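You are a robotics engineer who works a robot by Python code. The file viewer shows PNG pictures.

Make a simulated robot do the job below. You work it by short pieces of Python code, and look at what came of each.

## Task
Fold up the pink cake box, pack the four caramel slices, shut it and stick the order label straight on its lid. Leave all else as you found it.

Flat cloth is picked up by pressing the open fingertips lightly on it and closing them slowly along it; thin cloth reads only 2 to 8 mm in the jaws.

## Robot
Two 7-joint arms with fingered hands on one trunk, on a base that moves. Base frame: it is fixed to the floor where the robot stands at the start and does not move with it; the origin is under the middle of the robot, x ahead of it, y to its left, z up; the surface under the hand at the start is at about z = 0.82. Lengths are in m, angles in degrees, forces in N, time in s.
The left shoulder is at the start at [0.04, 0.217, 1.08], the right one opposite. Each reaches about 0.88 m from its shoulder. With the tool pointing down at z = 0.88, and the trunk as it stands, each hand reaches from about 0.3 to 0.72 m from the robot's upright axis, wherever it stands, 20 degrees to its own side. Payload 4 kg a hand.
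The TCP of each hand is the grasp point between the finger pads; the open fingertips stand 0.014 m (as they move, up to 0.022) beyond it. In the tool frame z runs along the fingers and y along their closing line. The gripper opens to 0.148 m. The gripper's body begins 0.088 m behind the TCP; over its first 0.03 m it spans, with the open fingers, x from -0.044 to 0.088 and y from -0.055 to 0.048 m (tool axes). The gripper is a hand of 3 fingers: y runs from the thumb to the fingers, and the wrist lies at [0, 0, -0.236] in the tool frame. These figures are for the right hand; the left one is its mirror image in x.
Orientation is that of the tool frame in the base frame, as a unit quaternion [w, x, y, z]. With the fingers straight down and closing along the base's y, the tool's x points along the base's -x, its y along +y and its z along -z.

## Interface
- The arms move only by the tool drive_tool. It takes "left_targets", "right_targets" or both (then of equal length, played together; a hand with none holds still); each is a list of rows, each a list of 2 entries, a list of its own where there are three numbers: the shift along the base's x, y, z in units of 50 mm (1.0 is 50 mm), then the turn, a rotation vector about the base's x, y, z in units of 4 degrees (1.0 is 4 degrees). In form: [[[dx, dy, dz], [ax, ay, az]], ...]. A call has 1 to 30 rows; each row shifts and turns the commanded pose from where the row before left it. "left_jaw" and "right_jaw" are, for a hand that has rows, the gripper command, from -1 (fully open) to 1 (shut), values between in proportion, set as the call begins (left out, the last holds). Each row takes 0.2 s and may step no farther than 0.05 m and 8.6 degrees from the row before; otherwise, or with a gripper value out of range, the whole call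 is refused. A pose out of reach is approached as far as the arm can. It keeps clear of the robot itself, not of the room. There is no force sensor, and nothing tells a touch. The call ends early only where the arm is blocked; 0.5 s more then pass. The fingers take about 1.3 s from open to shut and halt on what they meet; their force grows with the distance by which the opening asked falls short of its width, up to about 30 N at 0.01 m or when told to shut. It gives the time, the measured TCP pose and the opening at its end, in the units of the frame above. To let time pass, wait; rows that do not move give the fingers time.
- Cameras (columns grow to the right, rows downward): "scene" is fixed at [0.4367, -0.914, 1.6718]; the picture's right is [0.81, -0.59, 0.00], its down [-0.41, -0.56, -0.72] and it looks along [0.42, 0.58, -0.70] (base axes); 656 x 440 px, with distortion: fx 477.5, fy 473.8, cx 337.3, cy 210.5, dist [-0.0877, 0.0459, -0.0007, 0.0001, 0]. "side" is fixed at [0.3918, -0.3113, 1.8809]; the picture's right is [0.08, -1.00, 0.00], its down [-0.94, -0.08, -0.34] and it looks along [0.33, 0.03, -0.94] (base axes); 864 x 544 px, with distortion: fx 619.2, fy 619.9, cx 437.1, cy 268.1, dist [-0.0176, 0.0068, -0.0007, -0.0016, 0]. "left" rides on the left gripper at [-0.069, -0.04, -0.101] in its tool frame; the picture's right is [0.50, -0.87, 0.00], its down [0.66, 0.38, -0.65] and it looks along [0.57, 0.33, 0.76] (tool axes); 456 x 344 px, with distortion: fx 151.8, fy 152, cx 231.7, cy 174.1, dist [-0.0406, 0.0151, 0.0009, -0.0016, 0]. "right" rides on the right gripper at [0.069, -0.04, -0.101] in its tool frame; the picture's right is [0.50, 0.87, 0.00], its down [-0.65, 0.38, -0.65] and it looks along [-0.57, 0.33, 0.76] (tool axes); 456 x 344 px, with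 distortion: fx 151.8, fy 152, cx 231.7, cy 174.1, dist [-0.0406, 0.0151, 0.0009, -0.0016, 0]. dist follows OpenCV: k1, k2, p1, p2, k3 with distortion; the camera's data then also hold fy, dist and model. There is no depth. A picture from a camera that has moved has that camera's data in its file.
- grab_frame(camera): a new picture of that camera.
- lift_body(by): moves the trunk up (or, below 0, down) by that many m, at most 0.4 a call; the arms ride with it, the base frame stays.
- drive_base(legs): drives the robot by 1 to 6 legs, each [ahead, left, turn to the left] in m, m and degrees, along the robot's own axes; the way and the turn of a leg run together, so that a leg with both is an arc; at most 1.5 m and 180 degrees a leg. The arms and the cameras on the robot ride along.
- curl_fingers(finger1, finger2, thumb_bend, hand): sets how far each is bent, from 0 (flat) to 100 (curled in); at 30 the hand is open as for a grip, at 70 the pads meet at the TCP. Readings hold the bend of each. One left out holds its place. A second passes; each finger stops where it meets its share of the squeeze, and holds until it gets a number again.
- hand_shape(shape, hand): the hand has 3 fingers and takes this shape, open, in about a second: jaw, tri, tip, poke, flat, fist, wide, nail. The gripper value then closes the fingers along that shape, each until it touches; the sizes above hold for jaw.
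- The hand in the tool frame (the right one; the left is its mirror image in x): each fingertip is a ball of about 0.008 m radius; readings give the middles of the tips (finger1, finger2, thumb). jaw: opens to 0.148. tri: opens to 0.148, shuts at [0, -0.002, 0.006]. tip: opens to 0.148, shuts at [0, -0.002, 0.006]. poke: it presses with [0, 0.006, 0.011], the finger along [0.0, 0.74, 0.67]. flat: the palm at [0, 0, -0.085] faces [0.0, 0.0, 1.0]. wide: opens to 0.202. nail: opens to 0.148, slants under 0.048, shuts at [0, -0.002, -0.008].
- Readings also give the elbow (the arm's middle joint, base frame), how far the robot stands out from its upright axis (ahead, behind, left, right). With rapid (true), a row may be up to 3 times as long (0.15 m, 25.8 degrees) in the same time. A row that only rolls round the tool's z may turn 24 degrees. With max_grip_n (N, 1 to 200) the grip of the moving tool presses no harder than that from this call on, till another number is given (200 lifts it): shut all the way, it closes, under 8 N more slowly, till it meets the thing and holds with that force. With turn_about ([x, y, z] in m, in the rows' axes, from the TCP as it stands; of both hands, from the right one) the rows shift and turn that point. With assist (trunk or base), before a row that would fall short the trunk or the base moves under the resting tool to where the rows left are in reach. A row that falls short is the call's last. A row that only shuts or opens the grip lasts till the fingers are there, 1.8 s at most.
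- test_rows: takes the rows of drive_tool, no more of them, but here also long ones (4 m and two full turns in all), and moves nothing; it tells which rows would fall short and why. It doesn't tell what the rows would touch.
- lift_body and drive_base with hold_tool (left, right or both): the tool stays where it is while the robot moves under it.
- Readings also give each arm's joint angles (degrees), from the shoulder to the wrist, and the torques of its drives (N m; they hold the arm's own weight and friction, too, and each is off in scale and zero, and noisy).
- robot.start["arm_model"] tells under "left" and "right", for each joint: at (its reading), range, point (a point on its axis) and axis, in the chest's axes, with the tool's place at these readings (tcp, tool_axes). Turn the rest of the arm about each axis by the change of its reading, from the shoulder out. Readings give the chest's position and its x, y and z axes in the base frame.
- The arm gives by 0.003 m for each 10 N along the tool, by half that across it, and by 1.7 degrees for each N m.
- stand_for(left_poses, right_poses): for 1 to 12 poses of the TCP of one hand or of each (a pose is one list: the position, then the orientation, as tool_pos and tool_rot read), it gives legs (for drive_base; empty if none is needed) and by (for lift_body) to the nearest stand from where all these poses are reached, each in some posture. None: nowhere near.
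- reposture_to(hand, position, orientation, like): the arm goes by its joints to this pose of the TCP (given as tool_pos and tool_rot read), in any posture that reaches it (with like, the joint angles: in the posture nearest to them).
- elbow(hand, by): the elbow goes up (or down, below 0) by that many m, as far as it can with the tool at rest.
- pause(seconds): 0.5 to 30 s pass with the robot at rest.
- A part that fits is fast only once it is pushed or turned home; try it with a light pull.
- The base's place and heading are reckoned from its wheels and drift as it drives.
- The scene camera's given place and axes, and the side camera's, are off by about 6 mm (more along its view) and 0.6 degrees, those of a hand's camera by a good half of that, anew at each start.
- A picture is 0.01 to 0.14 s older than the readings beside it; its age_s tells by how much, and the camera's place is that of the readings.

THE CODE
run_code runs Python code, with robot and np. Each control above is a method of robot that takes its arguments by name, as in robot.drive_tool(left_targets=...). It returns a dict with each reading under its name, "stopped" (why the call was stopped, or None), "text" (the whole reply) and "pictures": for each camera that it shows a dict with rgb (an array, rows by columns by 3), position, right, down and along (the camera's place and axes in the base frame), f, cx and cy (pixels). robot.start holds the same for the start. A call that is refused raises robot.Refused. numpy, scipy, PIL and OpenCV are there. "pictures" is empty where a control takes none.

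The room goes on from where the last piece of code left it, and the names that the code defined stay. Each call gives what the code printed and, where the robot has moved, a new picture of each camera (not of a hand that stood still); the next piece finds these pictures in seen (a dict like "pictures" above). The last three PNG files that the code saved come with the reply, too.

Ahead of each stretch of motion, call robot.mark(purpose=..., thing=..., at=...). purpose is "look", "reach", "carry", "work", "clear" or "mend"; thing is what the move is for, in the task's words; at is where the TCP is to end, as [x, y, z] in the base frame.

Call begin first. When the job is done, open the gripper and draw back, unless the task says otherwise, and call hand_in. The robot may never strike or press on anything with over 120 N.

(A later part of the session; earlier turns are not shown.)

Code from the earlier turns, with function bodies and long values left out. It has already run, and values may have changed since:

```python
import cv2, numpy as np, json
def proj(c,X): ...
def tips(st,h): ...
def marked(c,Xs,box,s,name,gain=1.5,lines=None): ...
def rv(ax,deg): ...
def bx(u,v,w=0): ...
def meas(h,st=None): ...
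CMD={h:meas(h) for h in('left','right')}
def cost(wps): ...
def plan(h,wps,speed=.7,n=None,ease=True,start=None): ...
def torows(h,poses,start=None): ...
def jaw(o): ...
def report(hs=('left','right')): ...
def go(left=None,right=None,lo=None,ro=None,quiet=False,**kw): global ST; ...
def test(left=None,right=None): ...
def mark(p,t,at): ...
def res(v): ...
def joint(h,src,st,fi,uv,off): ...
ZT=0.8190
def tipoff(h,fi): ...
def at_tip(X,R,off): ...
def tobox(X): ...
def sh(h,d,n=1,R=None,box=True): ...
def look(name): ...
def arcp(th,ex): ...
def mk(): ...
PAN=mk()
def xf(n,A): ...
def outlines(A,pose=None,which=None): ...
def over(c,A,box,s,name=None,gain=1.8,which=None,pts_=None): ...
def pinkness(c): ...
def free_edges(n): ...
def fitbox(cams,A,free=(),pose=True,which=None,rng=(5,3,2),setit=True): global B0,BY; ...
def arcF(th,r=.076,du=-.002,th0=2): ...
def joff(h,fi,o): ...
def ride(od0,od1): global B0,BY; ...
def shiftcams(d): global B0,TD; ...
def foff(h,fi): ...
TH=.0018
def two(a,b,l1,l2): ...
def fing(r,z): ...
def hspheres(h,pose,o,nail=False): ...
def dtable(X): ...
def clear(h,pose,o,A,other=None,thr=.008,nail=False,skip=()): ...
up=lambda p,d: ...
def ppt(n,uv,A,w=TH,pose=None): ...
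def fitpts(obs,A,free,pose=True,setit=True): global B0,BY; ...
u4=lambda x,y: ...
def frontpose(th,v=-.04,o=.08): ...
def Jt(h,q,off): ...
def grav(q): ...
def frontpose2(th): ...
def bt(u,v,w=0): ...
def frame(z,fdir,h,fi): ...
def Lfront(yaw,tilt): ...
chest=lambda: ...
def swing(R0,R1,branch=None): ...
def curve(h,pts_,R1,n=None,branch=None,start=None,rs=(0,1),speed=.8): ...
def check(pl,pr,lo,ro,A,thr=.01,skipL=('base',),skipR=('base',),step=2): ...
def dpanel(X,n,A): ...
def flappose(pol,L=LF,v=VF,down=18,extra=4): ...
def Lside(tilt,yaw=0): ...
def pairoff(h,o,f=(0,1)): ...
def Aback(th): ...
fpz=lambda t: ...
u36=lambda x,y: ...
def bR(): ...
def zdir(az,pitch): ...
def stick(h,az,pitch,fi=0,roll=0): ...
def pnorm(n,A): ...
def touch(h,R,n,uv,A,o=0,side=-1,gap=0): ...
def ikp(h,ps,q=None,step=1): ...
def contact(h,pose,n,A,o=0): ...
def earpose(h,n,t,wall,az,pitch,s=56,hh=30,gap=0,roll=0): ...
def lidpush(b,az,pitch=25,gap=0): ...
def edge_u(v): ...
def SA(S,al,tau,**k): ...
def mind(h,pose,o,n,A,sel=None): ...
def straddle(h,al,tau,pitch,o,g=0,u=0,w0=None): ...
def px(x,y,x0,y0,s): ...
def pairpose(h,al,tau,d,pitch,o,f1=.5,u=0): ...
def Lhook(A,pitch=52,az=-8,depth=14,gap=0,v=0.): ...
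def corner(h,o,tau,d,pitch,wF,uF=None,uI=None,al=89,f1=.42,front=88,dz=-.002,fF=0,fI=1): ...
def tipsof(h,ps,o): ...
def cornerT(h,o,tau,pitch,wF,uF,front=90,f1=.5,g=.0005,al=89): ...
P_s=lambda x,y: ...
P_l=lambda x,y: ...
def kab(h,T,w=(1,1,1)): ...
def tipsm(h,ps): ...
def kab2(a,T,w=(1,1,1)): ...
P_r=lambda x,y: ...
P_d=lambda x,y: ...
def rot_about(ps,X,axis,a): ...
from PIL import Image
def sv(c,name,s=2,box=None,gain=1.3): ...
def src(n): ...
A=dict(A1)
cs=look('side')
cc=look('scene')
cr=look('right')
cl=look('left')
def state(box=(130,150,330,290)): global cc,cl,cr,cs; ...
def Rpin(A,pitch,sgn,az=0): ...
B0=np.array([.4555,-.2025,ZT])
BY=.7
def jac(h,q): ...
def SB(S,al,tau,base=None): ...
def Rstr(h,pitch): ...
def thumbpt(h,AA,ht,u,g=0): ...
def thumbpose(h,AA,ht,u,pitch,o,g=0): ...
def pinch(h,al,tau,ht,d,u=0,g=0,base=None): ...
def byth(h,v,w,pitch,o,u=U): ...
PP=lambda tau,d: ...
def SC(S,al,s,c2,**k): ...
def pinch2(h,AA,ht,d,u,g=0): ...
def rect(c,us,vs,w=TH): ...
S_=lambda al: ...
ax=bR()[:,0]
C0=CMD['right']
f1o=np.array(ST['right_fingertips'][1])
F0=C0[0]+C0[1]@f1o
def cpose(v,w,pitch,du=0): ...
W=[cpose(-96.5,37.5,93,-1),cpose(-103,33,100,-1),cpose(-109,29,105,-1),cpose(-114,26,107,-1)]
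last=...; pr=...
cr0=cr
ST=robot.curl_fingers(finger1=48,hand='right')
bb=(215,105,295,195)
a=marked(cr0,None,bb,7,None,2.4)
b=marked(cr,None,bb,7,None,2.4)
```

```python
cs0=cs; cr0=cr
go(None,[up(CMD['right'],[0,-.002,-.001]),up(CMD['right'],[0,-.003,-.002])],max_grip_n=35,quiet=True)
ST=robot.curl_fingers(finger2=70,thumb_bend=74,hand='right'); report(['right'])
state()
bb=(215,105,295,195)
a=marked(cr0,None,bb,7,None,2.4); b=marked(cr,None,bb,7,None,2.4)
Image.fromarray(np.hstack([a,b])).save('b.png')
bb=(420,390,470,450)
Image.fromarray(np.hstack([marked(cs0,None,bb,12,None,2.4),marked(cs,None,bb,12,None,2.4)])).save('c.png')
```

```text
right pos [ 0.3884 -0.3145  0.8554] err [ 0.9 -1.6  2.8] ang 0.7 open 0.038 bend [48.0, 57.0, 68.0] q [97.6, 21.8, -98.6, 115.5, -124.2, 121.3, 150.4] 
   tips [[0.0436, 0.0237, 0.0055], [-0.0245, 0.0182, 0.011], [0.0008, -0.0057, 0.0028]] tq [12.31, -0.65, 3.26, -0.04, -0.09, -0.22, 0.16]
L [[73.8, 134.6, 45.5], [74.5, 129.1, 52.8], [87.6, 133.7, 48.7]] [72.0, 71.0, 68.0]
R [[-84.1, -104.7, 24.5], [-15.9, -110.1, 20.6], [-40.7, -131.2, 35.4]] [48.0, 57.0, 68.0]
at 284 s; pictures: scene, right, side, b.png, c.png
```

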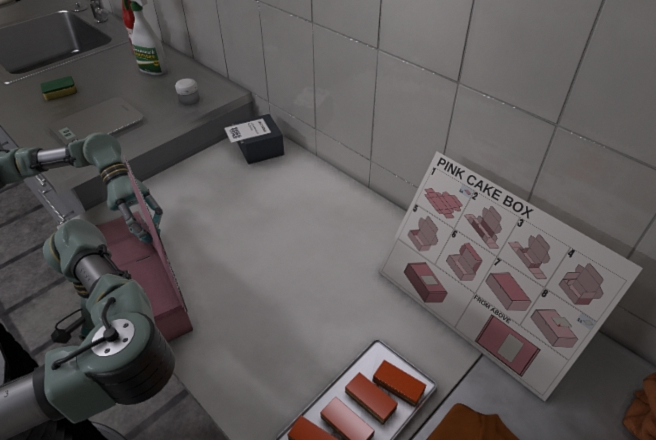

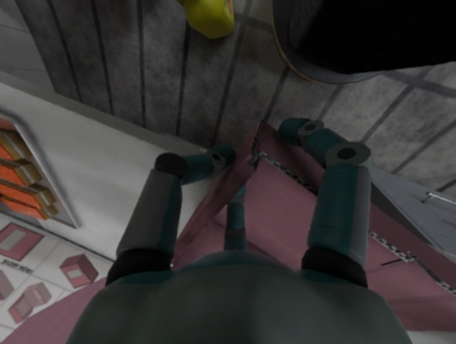

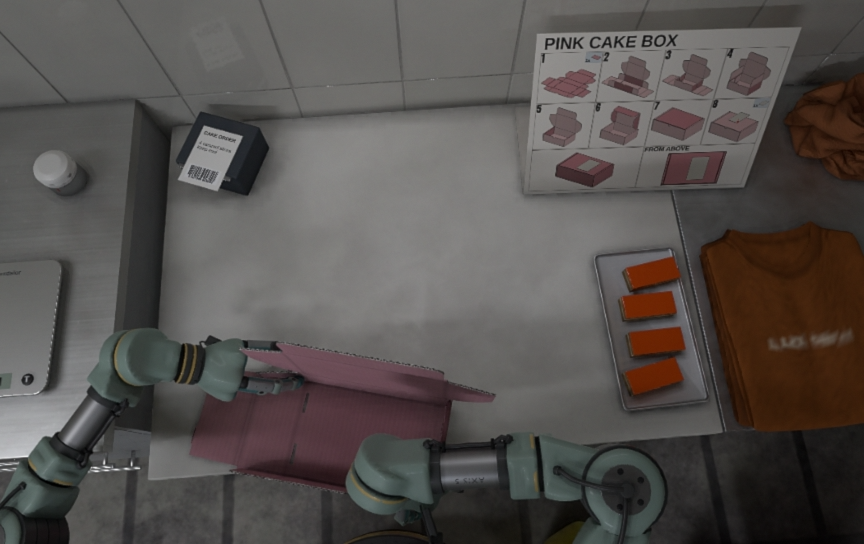

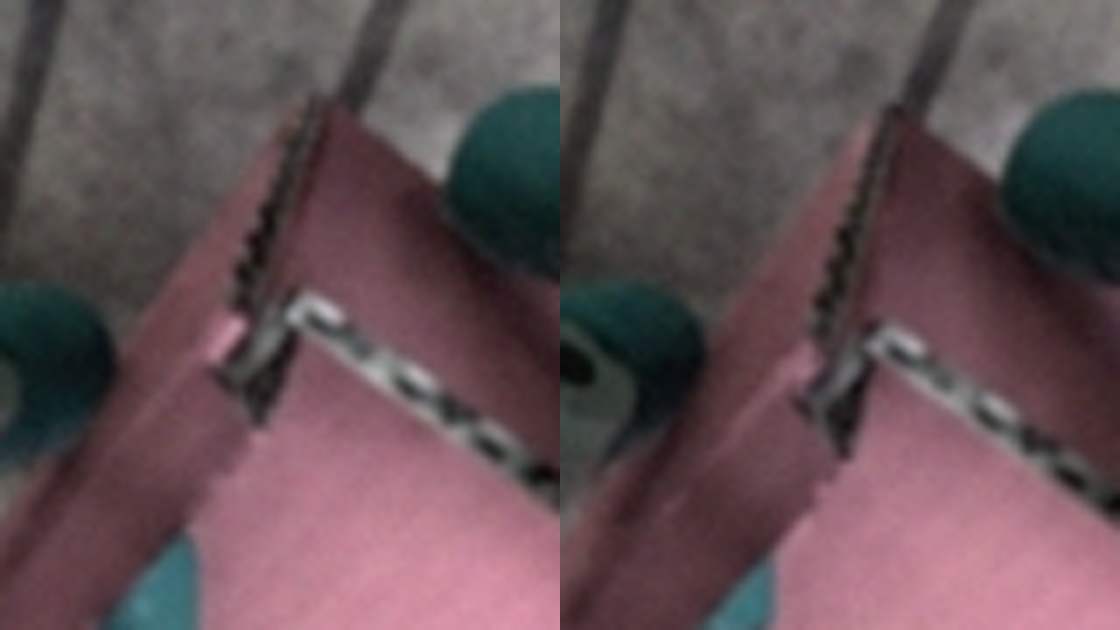

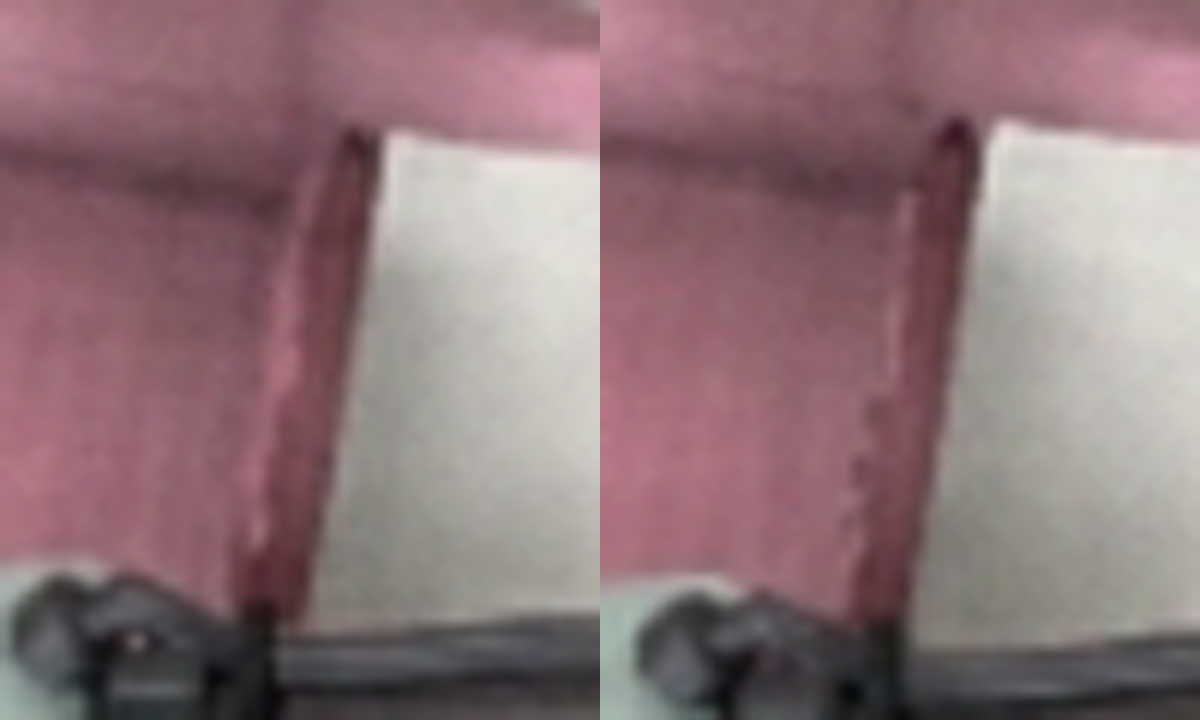

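```python
cs0=cs; cr0=cr
ST=robot.curl_fingers(finger2=50,hand='right'); report(['right'])
state()
bb=(215,105,295,195)
a=marked(cr0,None,bb,7,None,2.4); b=marked(cr,None,bb,7,None,2.4)
Image.fromarray(np.hstack([a,b])).save('b.png')
bb=(420,390,470,450)
Image.fromarray(np.hstack([marked(cs0,None,bb,12,None,2.4),marked(cs,None,bb,12,None,2.4)])).save('c.png')
```

```text
right pos [ 0.388  -0.3146  0.8554] err [ 0.5 -1.7  2.8] ang 0.2 open 0.0378 bend [48.0, 45.0, 69.0] q [97.5, 21.7, -98.8, 115.3, -124.1, 121.4, 150.2] 
   tips [[0.0432, 0.0248, 0.0052], [-0.0463, 0.0294, 0.0087], [-0.0004, -0.0053, 0.0023]] tq [12.92, -1.64, 4.44, -0.79, -0.37, -0.74, 0.12]
L [[73.8, 134.5, 45.5], [74.6, 129.0, 52.8], [87.7, 133.6, 48.7]] [72.0, 71.0, 68.0]
R [[-84.1, -103.6, 24.6], [5.3, -98.6, 19.1], [-39.9, -130.7, 35.7]] [48.0, 45.0, 69.0]
at 285 s; pictures: scene, side, b.png, c.png
```

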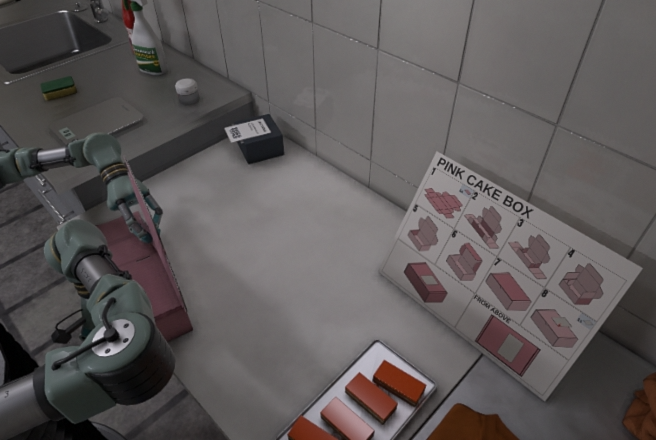

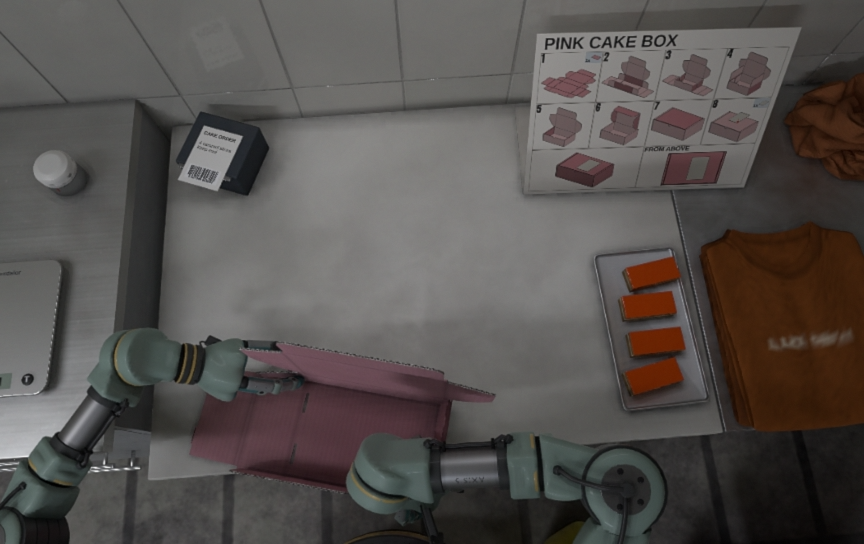

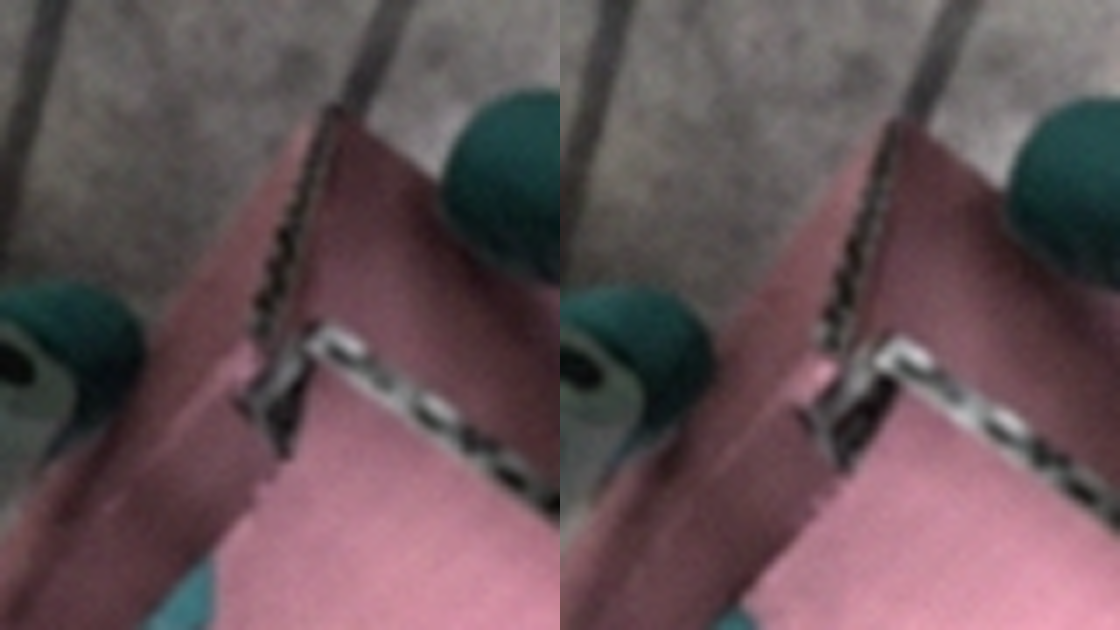

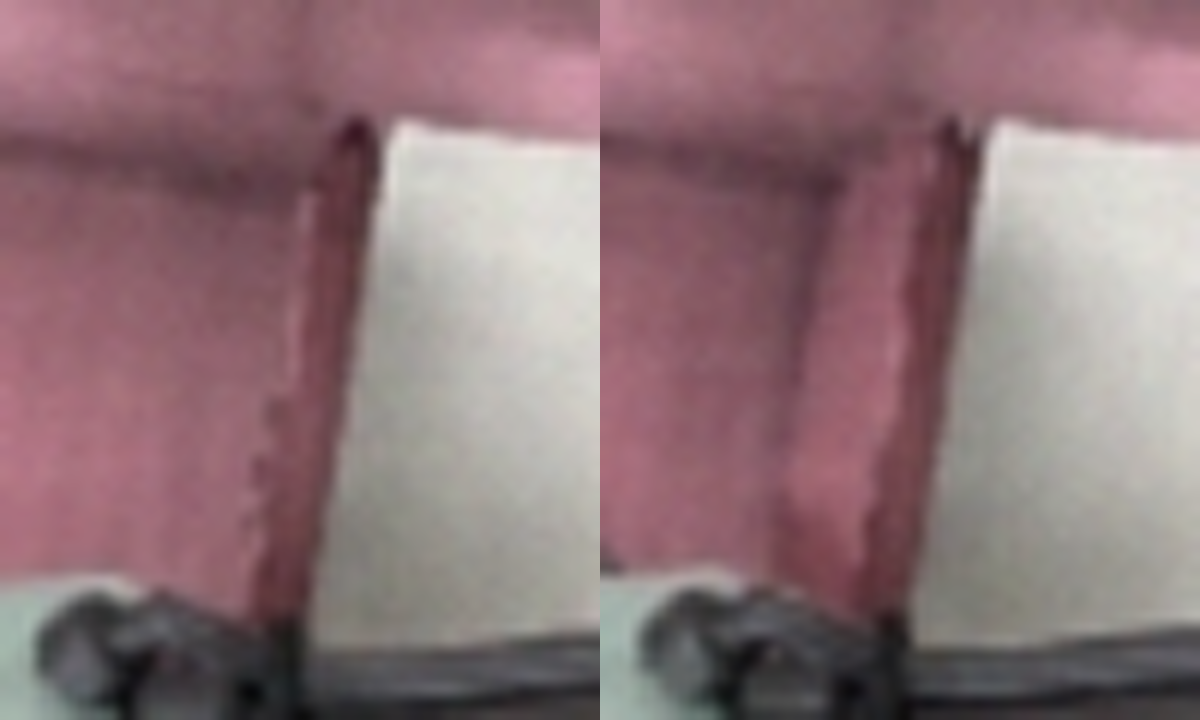

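```python
def rectp(c,n,us,vs,AA,w=TH):
    UU,VV=np.meshgrid(us,vs,indexing='ij'); X=ppt(n,np.c_[UU.ravel(),VV.ravel()],AA,w)
    p=proj(c,X).astype(np.float32); return cv2.remap(c['rgb'],p[:,0].reshape(UU.shape),p[:,1].reshape(UU.shape),cv2.INTER_CUBIC)
A.update(front=87)
ims=[np.mean([look('left')['rgb'].astype(float) for _ in range(4)],0)]
c=dict(cl); c['rgb']=ims[0].astype(np.float32)
us=np.arange(-175,-65,.2); vs=np.arange(215,0,-.2)
im=np.clip(rectp(c,'front',us,vs,A)*2.2,0,255).astype(np.uint8)
for u in range(-170,-65,10):
    i=int((u+175)/.2); im[i,:14]=(0,255,0); im[i,470:480]=(0,255,0); cv2.putText(im,str(u),(16,i+4),cv2.FONT_HERSHEY_SIMPLEX,.4,(0,255,0),1)
for v in range(10,215,10):
    j=int((215-v)/.2); im[:10,j]=(0,255,0); cv2.putText(im,str(v),(j-12,22),cv2.FONT_HERSHEY_SIMPLEX,.35,(0,255,0),1)
Image.fromarray(im).save('a.png')
marked(cl,None,(0,40,330,300),3.6,'b.png',2)
```

```text
at 285 s; pictures: a.png, b.png
```

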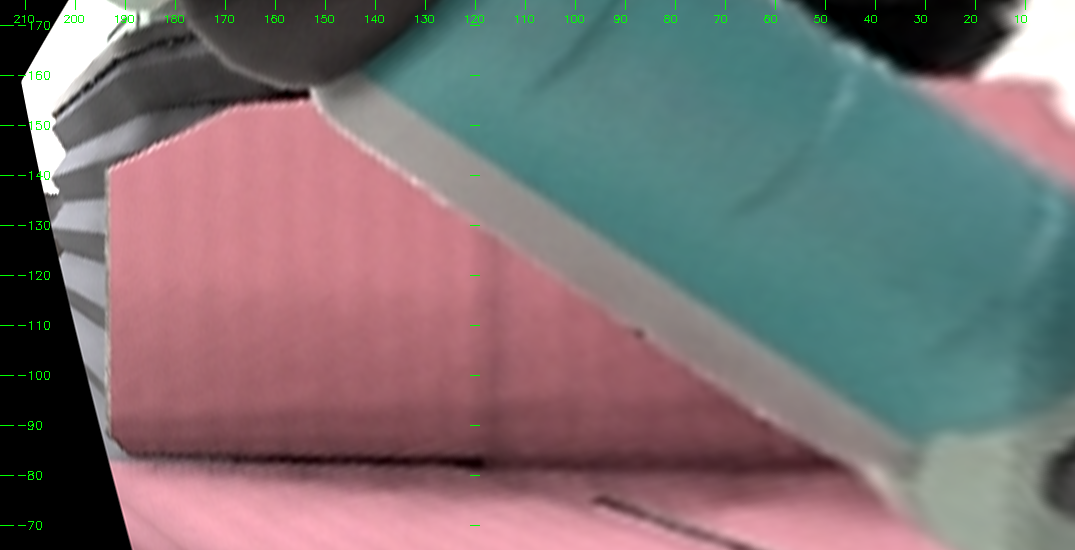

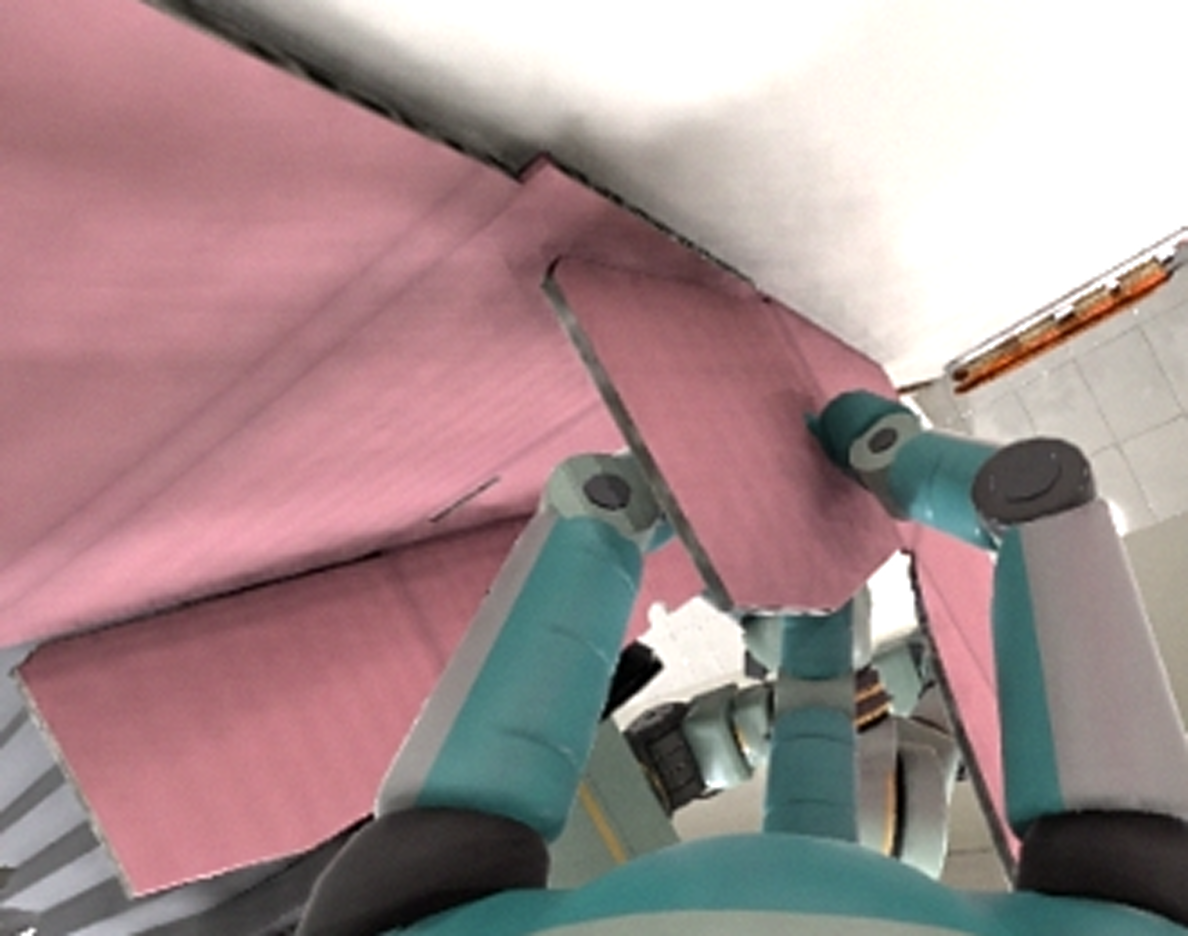

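```python
Xp=bx(.081,.123,0); dz=13
pl=[rot_about(CMD['left'],Xp,[0,0,1],dz*.6*t) for t in np.arange(1,9)/8]
pr=[rot_about(CMD['right'],Xp,[0,0,1],dz*t) for t in (.08,.2,.35,.5,.65,.8,.92,1)]
print(ikp('left',pl)[-1],ikp('right',pr)[-1])
mark('carry','swing the cake box further onto the table',pr[-1][0])
go(pl,pr)
B0=Xp+rv([0,0,1],dz)@(B0-Xp); BY+=dz
state()
A.update(SC('R',90,42,128))
fitbox([cs,cc],A,['front','back','lid','tuck'],rng=(6,3,2))
over(cs,A,(170,280,560,520),3.2,'a.png',1.5)
over(cr,A,(150,60,350,240),5,'c.png',2.2)
print('R',(tobox(tips(ST,'right'))*1000).round(1).tolist(),[round(edge_u(v),3) for v in (-.122,0,.122,.283)])
```

```text
(array([ 65.,  45., -65.,  87., -83.,  71.,   9.]), np.float64(0.0001)) (array([ 100.,   25., -104.,  108., -125.,  116.,  130.]), np.float64(0.0001))
left pos [ 0.5278 -0.0654  0.8685] err [3.8 1.2 8.2] ang 1.0 open 0.0048 bend [72.0, 71.0, 68.0] q [65.6, 45.8, -64.2, 87.8, -82.8, 71.1, 9.3] 
   tips [[-0.0034, 0.0042, 0.0039], [0.0062, 0.0031, 0.005], [0.0002, -0.0101, 0.005]] tq [7.78, 3.43, 0.04, 3.28, -0.81, 0.55, 0.0]
right pos [ 0.4422 -0.3402  0.8552] err [-1.6 -0.6  2.6] ang 0.2 open 0.037 bend [47.0, 45.0, 69.0] q [100.8, 25.0, -104.1, 109.4, -125.0, 116.1, 130.3] 
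   tips [[0.043, 0.0267, 0.005], [-0.0461, 0.0286, 0.0091], [0.0003, -0.0038, 0.0012]] tq [13.68, -1.65, 4.25, -0.51, -0.43, -0.56, 0.19]
L [[74.1, 136.2, 44.2], [74.8, 129.9, 51.6], [88.3, 133.4, 47.5]] [72.0, 71.0, 68.0]
R [[-86.2, -100.3, 24.2], [2.8, -98.5, 18.6], [-43.0, -127.8, 36.2]] [47.0, 45.0, 69.0]
fit 557 rms 0.89 [ 0.4702 -0.2091  7.4752 90.3569 91.6052 -2.0046  1.0471] ['front', 'back', 'lid', 'tuck']
R [[-88.3, -102.8, 24.2], [0.7, -101.0, 18.6], [-45.1, -130.3, 36.2]] [-0.055, -0.059, -0.063, -0.068]
at 287 s; pictures: scene, right, left, side, a.png, c.png
```

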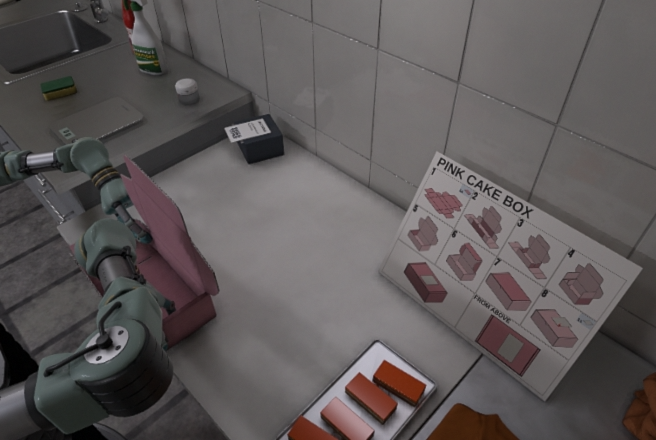

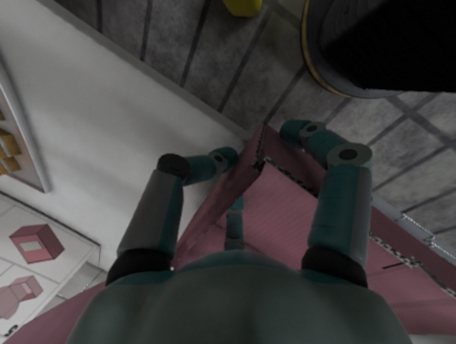

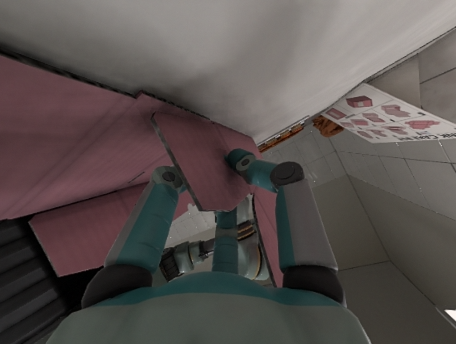

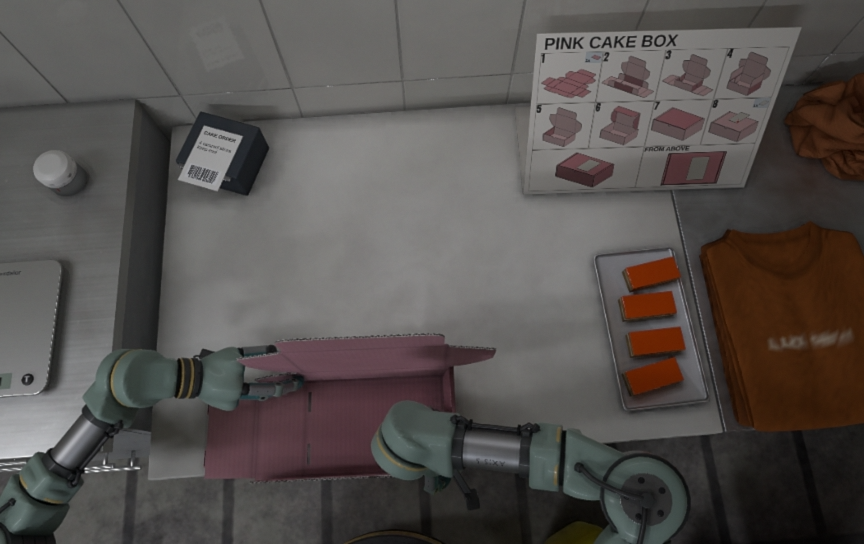

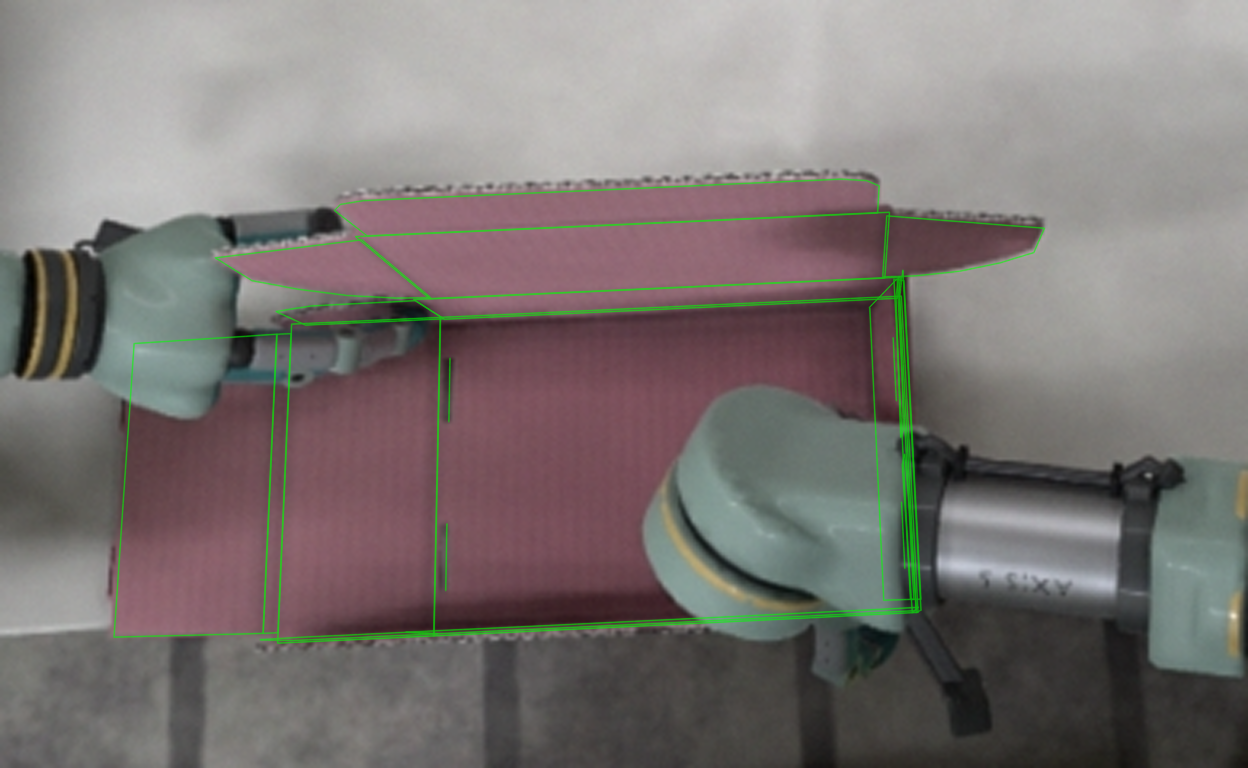

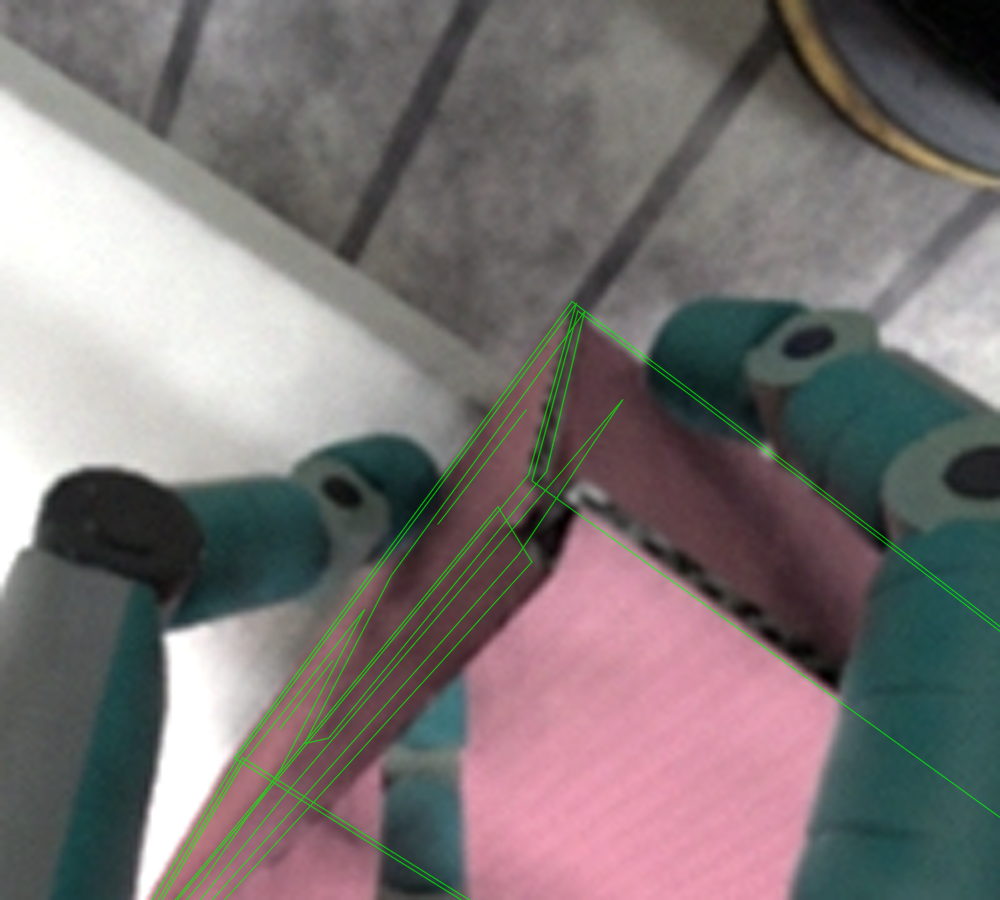

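```python
A.update(front=88,back=88,lid=-2)
OL=.136
def Lhold(vA,uA=.042,tilt=12,yaw=145,dw=0,o=OL):
    R0=Lside(0,yaw); dA=R0@joff('left',1,o); dA[2]=0; dA/=np.linalg.norm(dA)
    R=rv(np.cross(dA,[0,0,1]),tilt)@R0
    p=bx(uA,vA,0)-R@joff('left',1,o); p[2]=ZT+.0101+dw-(R@joff('left',2,o))[2]
    return (p,R)
H=Lhold(-.098)
print(tipsof('left',H,OL),clear('left',H,OL,A,thr=.012))
ax=bR()[:,0]
Rt=rot_about(CMD['right'],tips(ST,'right')[2],ax,10)
oR=[.084,.092,0]
print(clear('right',Rt,oR,A,(H,OL),thr=.03,skip=tuple(PAN)),tipsm('right',Rt))
pm,Rl=meas('left'); Gm=(pm,Rl); G0=(pm-Rl[:,2]*.08+np.array([0,0,.004]),Rl)
pl1=[Gm]*2+plan('left',[G0],n=3,start=Gm,ease=False)
Hpre=(H[0]+bR()@np.array([-.008,.085,.045]),H[1])
pl2=curve('left',[bx(.035,.205,.112),bx(.003,.14,.10),Hpre[0]],H[1],rs=(.05,.9),speed=.8,start=pl1[-1])
pl3=curve('left',[H[0]+bR()@np.array([0,.02,.014]),H[0]+bR()@np.array([0,.002,.003])],H[1],start=pl2[-1],speed=.5)+[Lhold(-.0985,dw=-.004),Lhold(-.0985,dw=-.008)]
sk=('base','front','sideR','inR','stripR','earFR','earBR')
check(pl1+pl2,None,.07,oR,A,thr=.008,skipR=sk,step=1); print('--')
check(pl3,plan('right',[Rt],n=3),OL,oR,A,thr=.008,skipR=sk,step=1)
print(len(pl2),len(pl3),[(q.tolist(),e) for q,e in ikp('left',pl1+pl2+pl3)][::4])
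```

```text
[[-0.065, -0.025, 0.01], [0.042, -0.098, 0.034], [0.055, 0.031, 0.01]] base:f0d -0,f2d -0 | front:f0m 1,f0d 3 | inR:f1m 5,f1d 1 | table:f0d 4,f2d 2
table:f1d 16,f2d 21 | hand:f1p -8,f1m -4,f1d 6,palm 16,wrist -13 [[-0.0867, -0.1004, 0.0266], [0.0023, -0.0975, 0.0215], [-0.0434, -0.1295, 0.0337]]
0 L[ sideL:f0m 3,f0d 4 | table:f0m 5,f0d 6 ] R[  ]
--
0 L[ front:f0m -3,f0d -1 ] R[  ]
1 L[ front:f0m -0,f0d 2 ] R[  ]
2 L[ front:f0m 1,f0d 4 ] R[ hand:f1p 3,f1m 5 ]
3 L[ front:f0m 1,f0d 4 ] R[ hand:f1p -3,f1m -0,f1d 6,wrist -4 ]
4 L[ front:f0m 1,f0d 3 | inR:f1m 7,f1d 3 | table:f0d 6,f2d 5 ] R[ hand:f1p -6,f1m -3,f1d 5,wrist -11 ]
5 L[ front:f0m 1,f0d 3 | inR:f1m 3,f1d -1 | table:f0d 1,f2d -2 ] R[ hand:f1p -9,f1m -5,f1d 5,wrist -13 ]
6 L[ front:f0m 1,f0d 3 | inR:f1m 3,f1d -1 | table:f0d -2,f2d -6 ] R[ hand:f1p -9,f1m -6,f1d 6,wrist -12 ]
13 7 [([66.0, 45.0, -64.0, 86.0, -83.0, 71.0, 9.0], np.float64(0.0001)), ([70.0, 52.0, -63.0, 85.0, -79.0, 81.0, 2.0], np.float64(0.0)), ([79.0, 56.0, -69.0, 99.0, -91.0, 83.0, 35.0], np.float64(0.0)), ([87.0, 44.0, -77.0, 110.0, -109.0, 90.0, 78.0], np.float64(0.0)), ([92.0, 27.0, -85.0, 105.0, -121.0, 101.0, 105.0], np.float64(0.0)), ([89.0, 16.0, -86.0, 96.0, -125.0, 98.0, 108.0], np.float64(0.0)), ([86.0, 12.0, -88.0, 93.0, -127.0, 97.0, 109.0], np.float64(0.0))]
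at 287 s; pictures: none, as the robot has not moved
```

```python
for tilt,yaw,uA,o,rt in ((20,145,.047,.128,8),(24,145,.047,.128,6),(24,148,.05,.128,6),(22,142,.045,.128,10)):
    H=Lhold(-.101,uA,tilt,yaw,0,o); Rt=rot_about(CMD['right'],tips(ST,'right')[2],ax,rt)
    print(tilt,yaw,tipsof('left',H,o),clear('left',H,o,A,thr=.012,skip=('base',)),'||',clear('right',Rt,oR,A,(H,o),thr=.02,skip=tuple(PAN)),ikp('left',[H],q=[86,12,-88,93,-127,97,109]))
```

```text
20 145 [[-0.052, -0.035, 0.01], [0.047, -0.101, 0.047], [0.061, 0.017, 0.01]] front:f0m 9 | back:f2m 10,f2d 10 | earBR:f1m 10,f1d 9 | sideR:f1d 12 | inR:f1m 4,f1d -0 | table:f0d 2,f2d 2 || table:f1d 15 | hand:f1p -0,f1m 5,f1d 13,palm 19,wrist -1 [(array([  84.,   15.,  -83.,   97., -129.,   92.,  112.]), np.float64(0.0))]
24 145 [[-0.051, -0.038, 0.01], [0.047, -0.101, 0.054], [0.062, 0.015, 0.01]] front:f0m 10 | back:f2m 9,f2d 9 | earBR:f1m 11,f1d 9 | sideR:f1d 12 | stripR:f1m 11 | inR:f1m 7,f1d 1 | table:f0d 2,f2d 2 || table:f1d 14 | hand:f1p 1,f1m 8,f1d 16,palm 17,wrist 2 [(array([  82.,   17.,  -82.,  100., -131.,   89.,  114.]), np.float64(0.0001))]
24 148 [[-0.051, -0.043, 0.01], [0.05, -0.101, 0.054], [0.059, 0.015, 0.01]] front:f0m 9 | earBR:f1m 11,f1d 9 | sideR:f1d 12 | stripR:f1m 11 | inR:f1m 7,f1d 1 | table:f0d 2,f2d 2 || table:f1d 14 | hand:f1p 3,f1m 10,f1d 19,palm 17,wrist -2 [(array([  82.,   17.,  -82.,  101., -132.,   89.,  118.]), np.float64(0.0001))]
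22 142 [[-0.05, -0.032, 0.01], [0.045, -0.101, 0.051], [0.065, 0.015, 0.01]] front:f0m 12 | back:f2m 5,f2d 6 | earBR:f1m 10,f1d 9 | sideR:f1d 12 | stripR:f1m 12 | inR:f1m 5,f1d 1 | table:f0d 2,f2d 2 || table:f1d 16 | hand:f1p -1,f1m 4,f1d 12,wrist 16 [(array([  83.,   17.,  -83.,   98., -128.,   89.,  109.]), np.float64(0.0))]
at 287 s; pictures: none, as the robot has not moved
```

```python
OL=.128
LH=lambda vA,dw=0: Lhold(vA,.047,23,144,dw,OL)
H=LH(-.101); Rt=rot_about(CMD['right'],tips(ST,'right')[2],ax,8)
Hpre=(H[0]+bR()@np.array([-.006,.075,.04]),H[1])
pl2=curve('left',[bx(.035,.205,.112),bx(.003,.14,.105),Hpre[0]],H[1],rs=(.05,.9),speed=.8,start=pl1[-1])
check(pl1+pl2,None,.07,oR,A,thr=.008,skipR=sk,step=1)
mark('reach','hold the right inner wall and the base',H[0])
go(pl1[:5],None,lo=.05,quiet=True)
go(pl2,[CMD['right']]*5+plan('right',[Rt],n=5),lo=.075)
state()
fitbox([cs,cc],A,['front','back','lid','tuck'],rng=(7,4,2))
over(cs,A,(170,280,560,520),3.2,'a.png',1.5)
over(cl,A,(60,20,400,300),3.3,'b.png',1.8)
over(cr,A,(150,60,350,240),5,'c.png',2.2)
print('R',(tobox(tips(ST,'right'))*1000).round(1).tolist())
```

```text
0 L[ sideL:f0m 3,f0d 4 | table:f0m 5,f0d 6 ] R[  ]
left pos [ 0.4796 -0.1713  0.8883] err [ 1.1 -0.2 -0.4] ang 0.2 open 0.0748 bend [50.0, 50.0, 50.0] q [86.4, 28.7, -79.5, 108.8, -124.3, 92.0, 109.4] 
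   tips [[-0.0387, 0.0228, 0.0063], [0.0386, 0.0225, 0.0062], [-0.0002, -0.0454, 0.0057]] tq [15.51, 2.03, 6.59, 1.44, 0.27, -0.42, -0.12]
right pos [ 0.4442 -0.3403  0.8537] err [ 0.5 -1.   0.4] ang 0.2 open 0.0323 bend [47.0, 45.0, 88.0] q [98.4, 30.4, -99.2, 111.5, -123.3, 111.6, 130.1] 
   tips [[0.0424, 0.0257, 0.0052], [-0.0467, 0.0291, 0.0091], [-0.0003, 0.0057, 0.0024]] tq [13.63, -0.73, 4.22, 0.13, 0.05, 0.05, 0.13]
L [[-28.8, 36.7, 54.9], [31.8, -3.5, 81.2], [42.3, 69.4, 55.0]] [50.0, 50.0, 50.0]
R [[-85.8, -102.9, 25.9], [3.2, -98.5, 20.8], [-42.7, -121.4, 31.4]] [47.0, 45.0, 88.0]
fit 375 rms 1.11 [ 4.818000e-01 -2.050000e-01  1.875500e+00  2.673563e+02  9.032100e+01
 -1.103500e+00 -2.214100e+00] ['front', 'back', 'lid', 'tuck']
R [[-87.1, -114.6, 25.9], [1.0, -101.5, 20.8], [-42.4, -128.8, 31.4]]
at 292 s; pictures: scene, right, left, side, a.png, b.png, c.png
```

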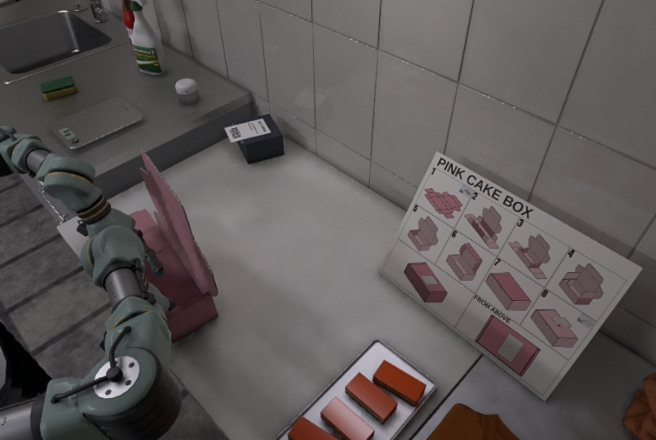

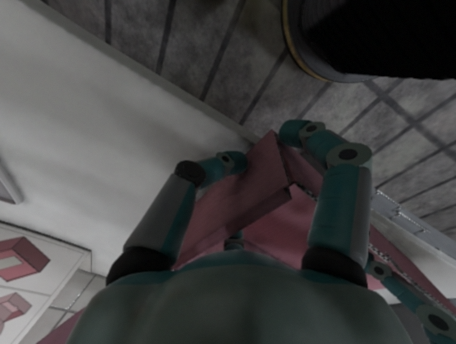

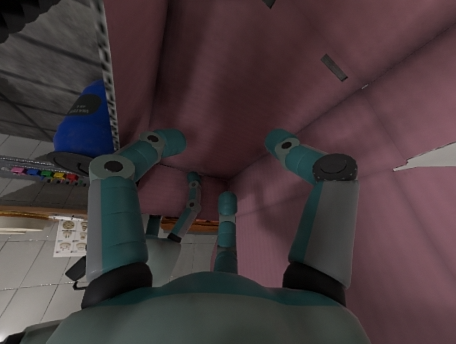

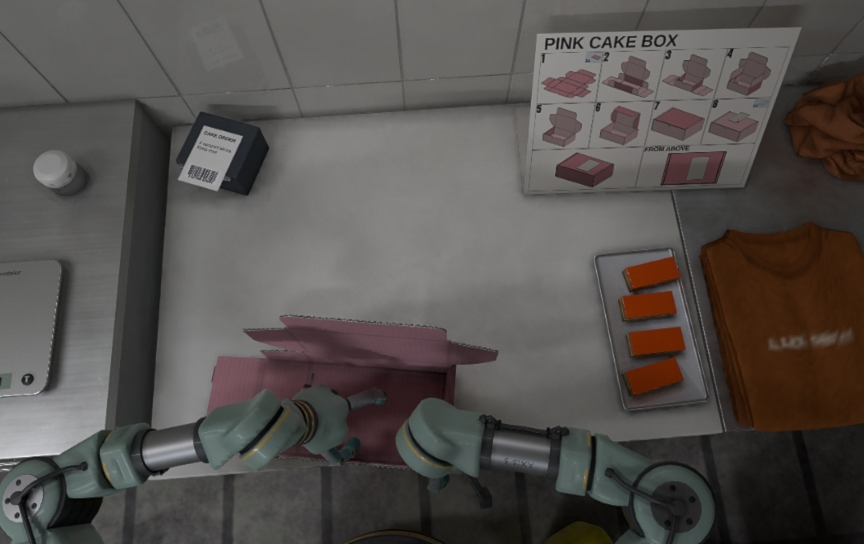

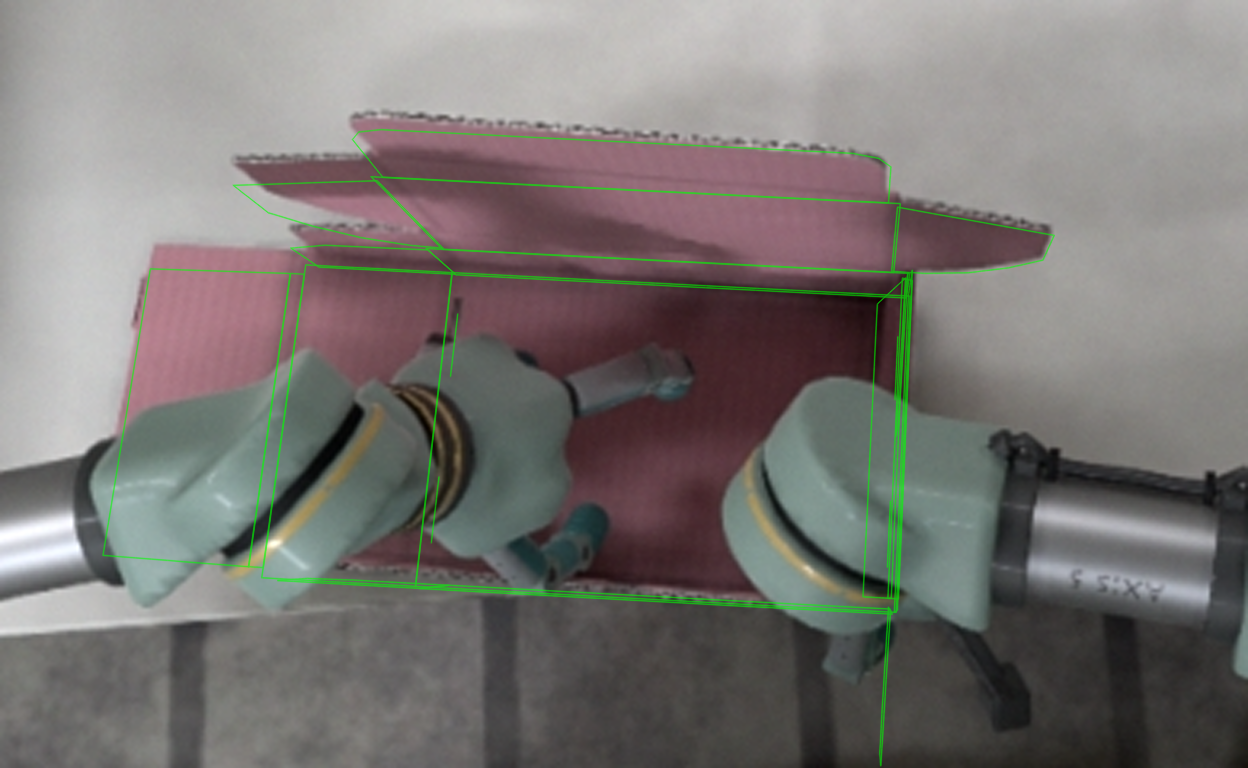

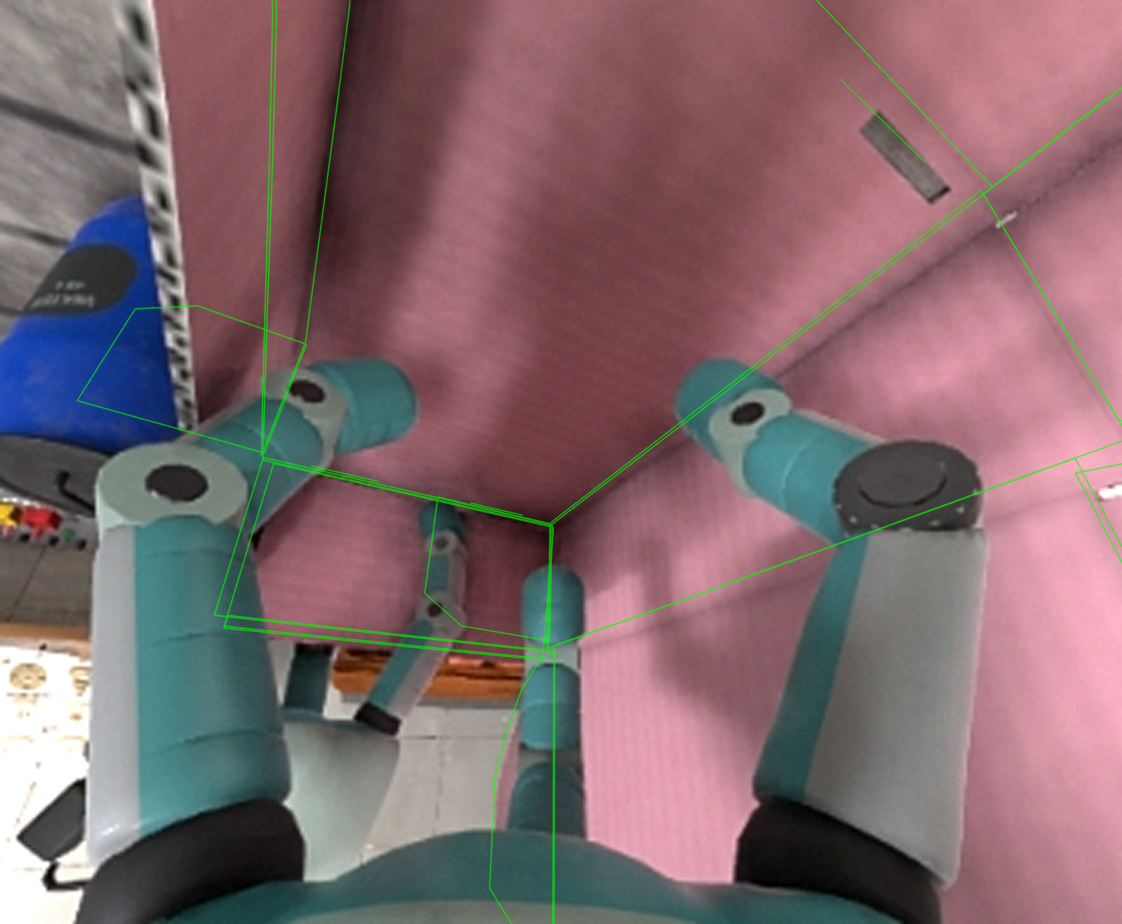

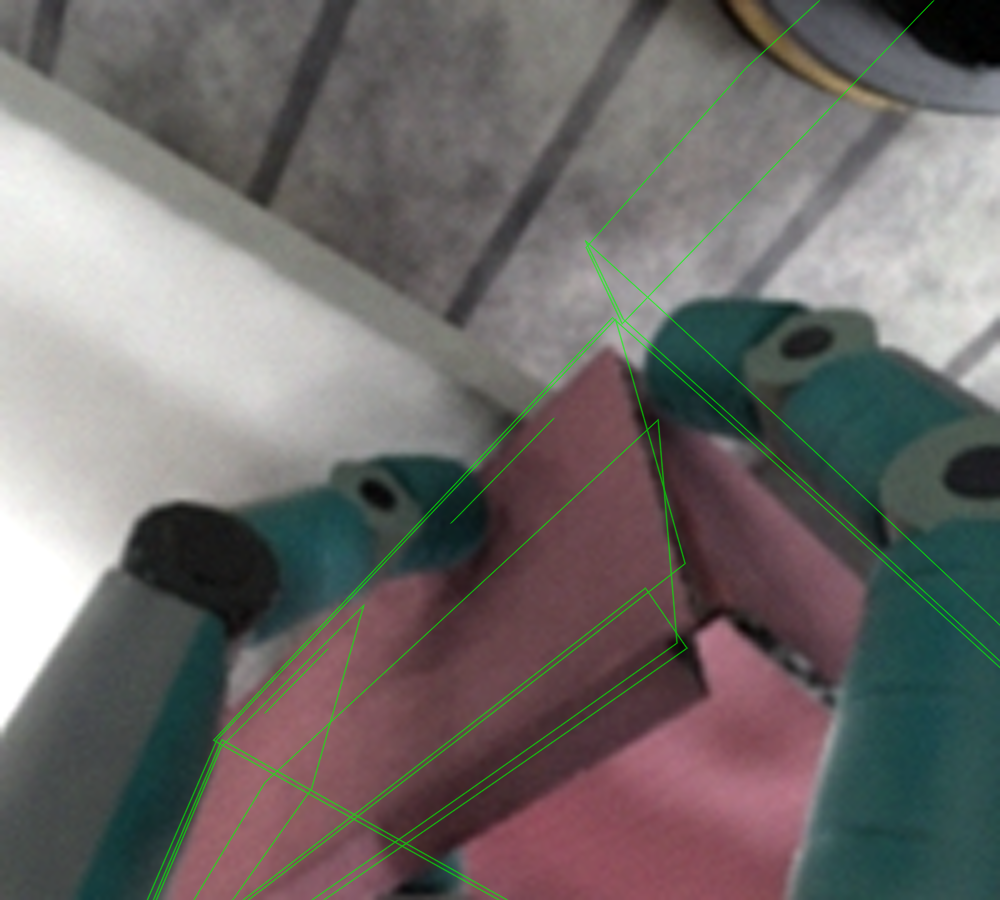

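```python
B0=np.array([.4845,-.2075,ZT]); BY=0.3
A.update(front=88,back=87,lid=-1.5,tuck=1.5)
fitbox([cs,cc],A,['back','lid','tuck'],rng=(5,3,2))
fitbox([cs,cc],A,['front','back','lid','tuck'],rng=(3,2,2))
over(cs,A,(170,280,560,520),3.2,'a.png',1.5)
over(cl,A,(60,20,400,300),3.3,'b.png',1.8)
over(cr,A,(150,60,350,240),5,'c.png',2.2)
for h in ('left','right'): print(h,(tobox(tips(ST,h))*1000).round(1).tolist())
print([round(edge_u(v),3) for v in (-.122,0,.122,.283)])
```

```text
fit 370 rms 0.86 [  0.4874  -0.2036   0.1237  93.5399 -11.9426   1.5   ] ['back', 'lid', 'tuck']
fit 373 rms 0.78 [  0.4866  -0.2036   0.0953  89.3269  92.8314 -11.1581   1.5   ] ['front', 'back', 'lid', 'tuck']
left [[-49.6, 27.2, 54.9], [15.6, -4.9, 81.2], [16.7, 68.8, 55.0]]
right [[-88.3, -118.6, 25.9], [-0.6, -102.7, 20.8], [-43.1, -131.4, 31.4]]
[-0.058, -0.077, -0.097, -0.122]
at 292 s; pictures: a.png, b.png, c.png
```

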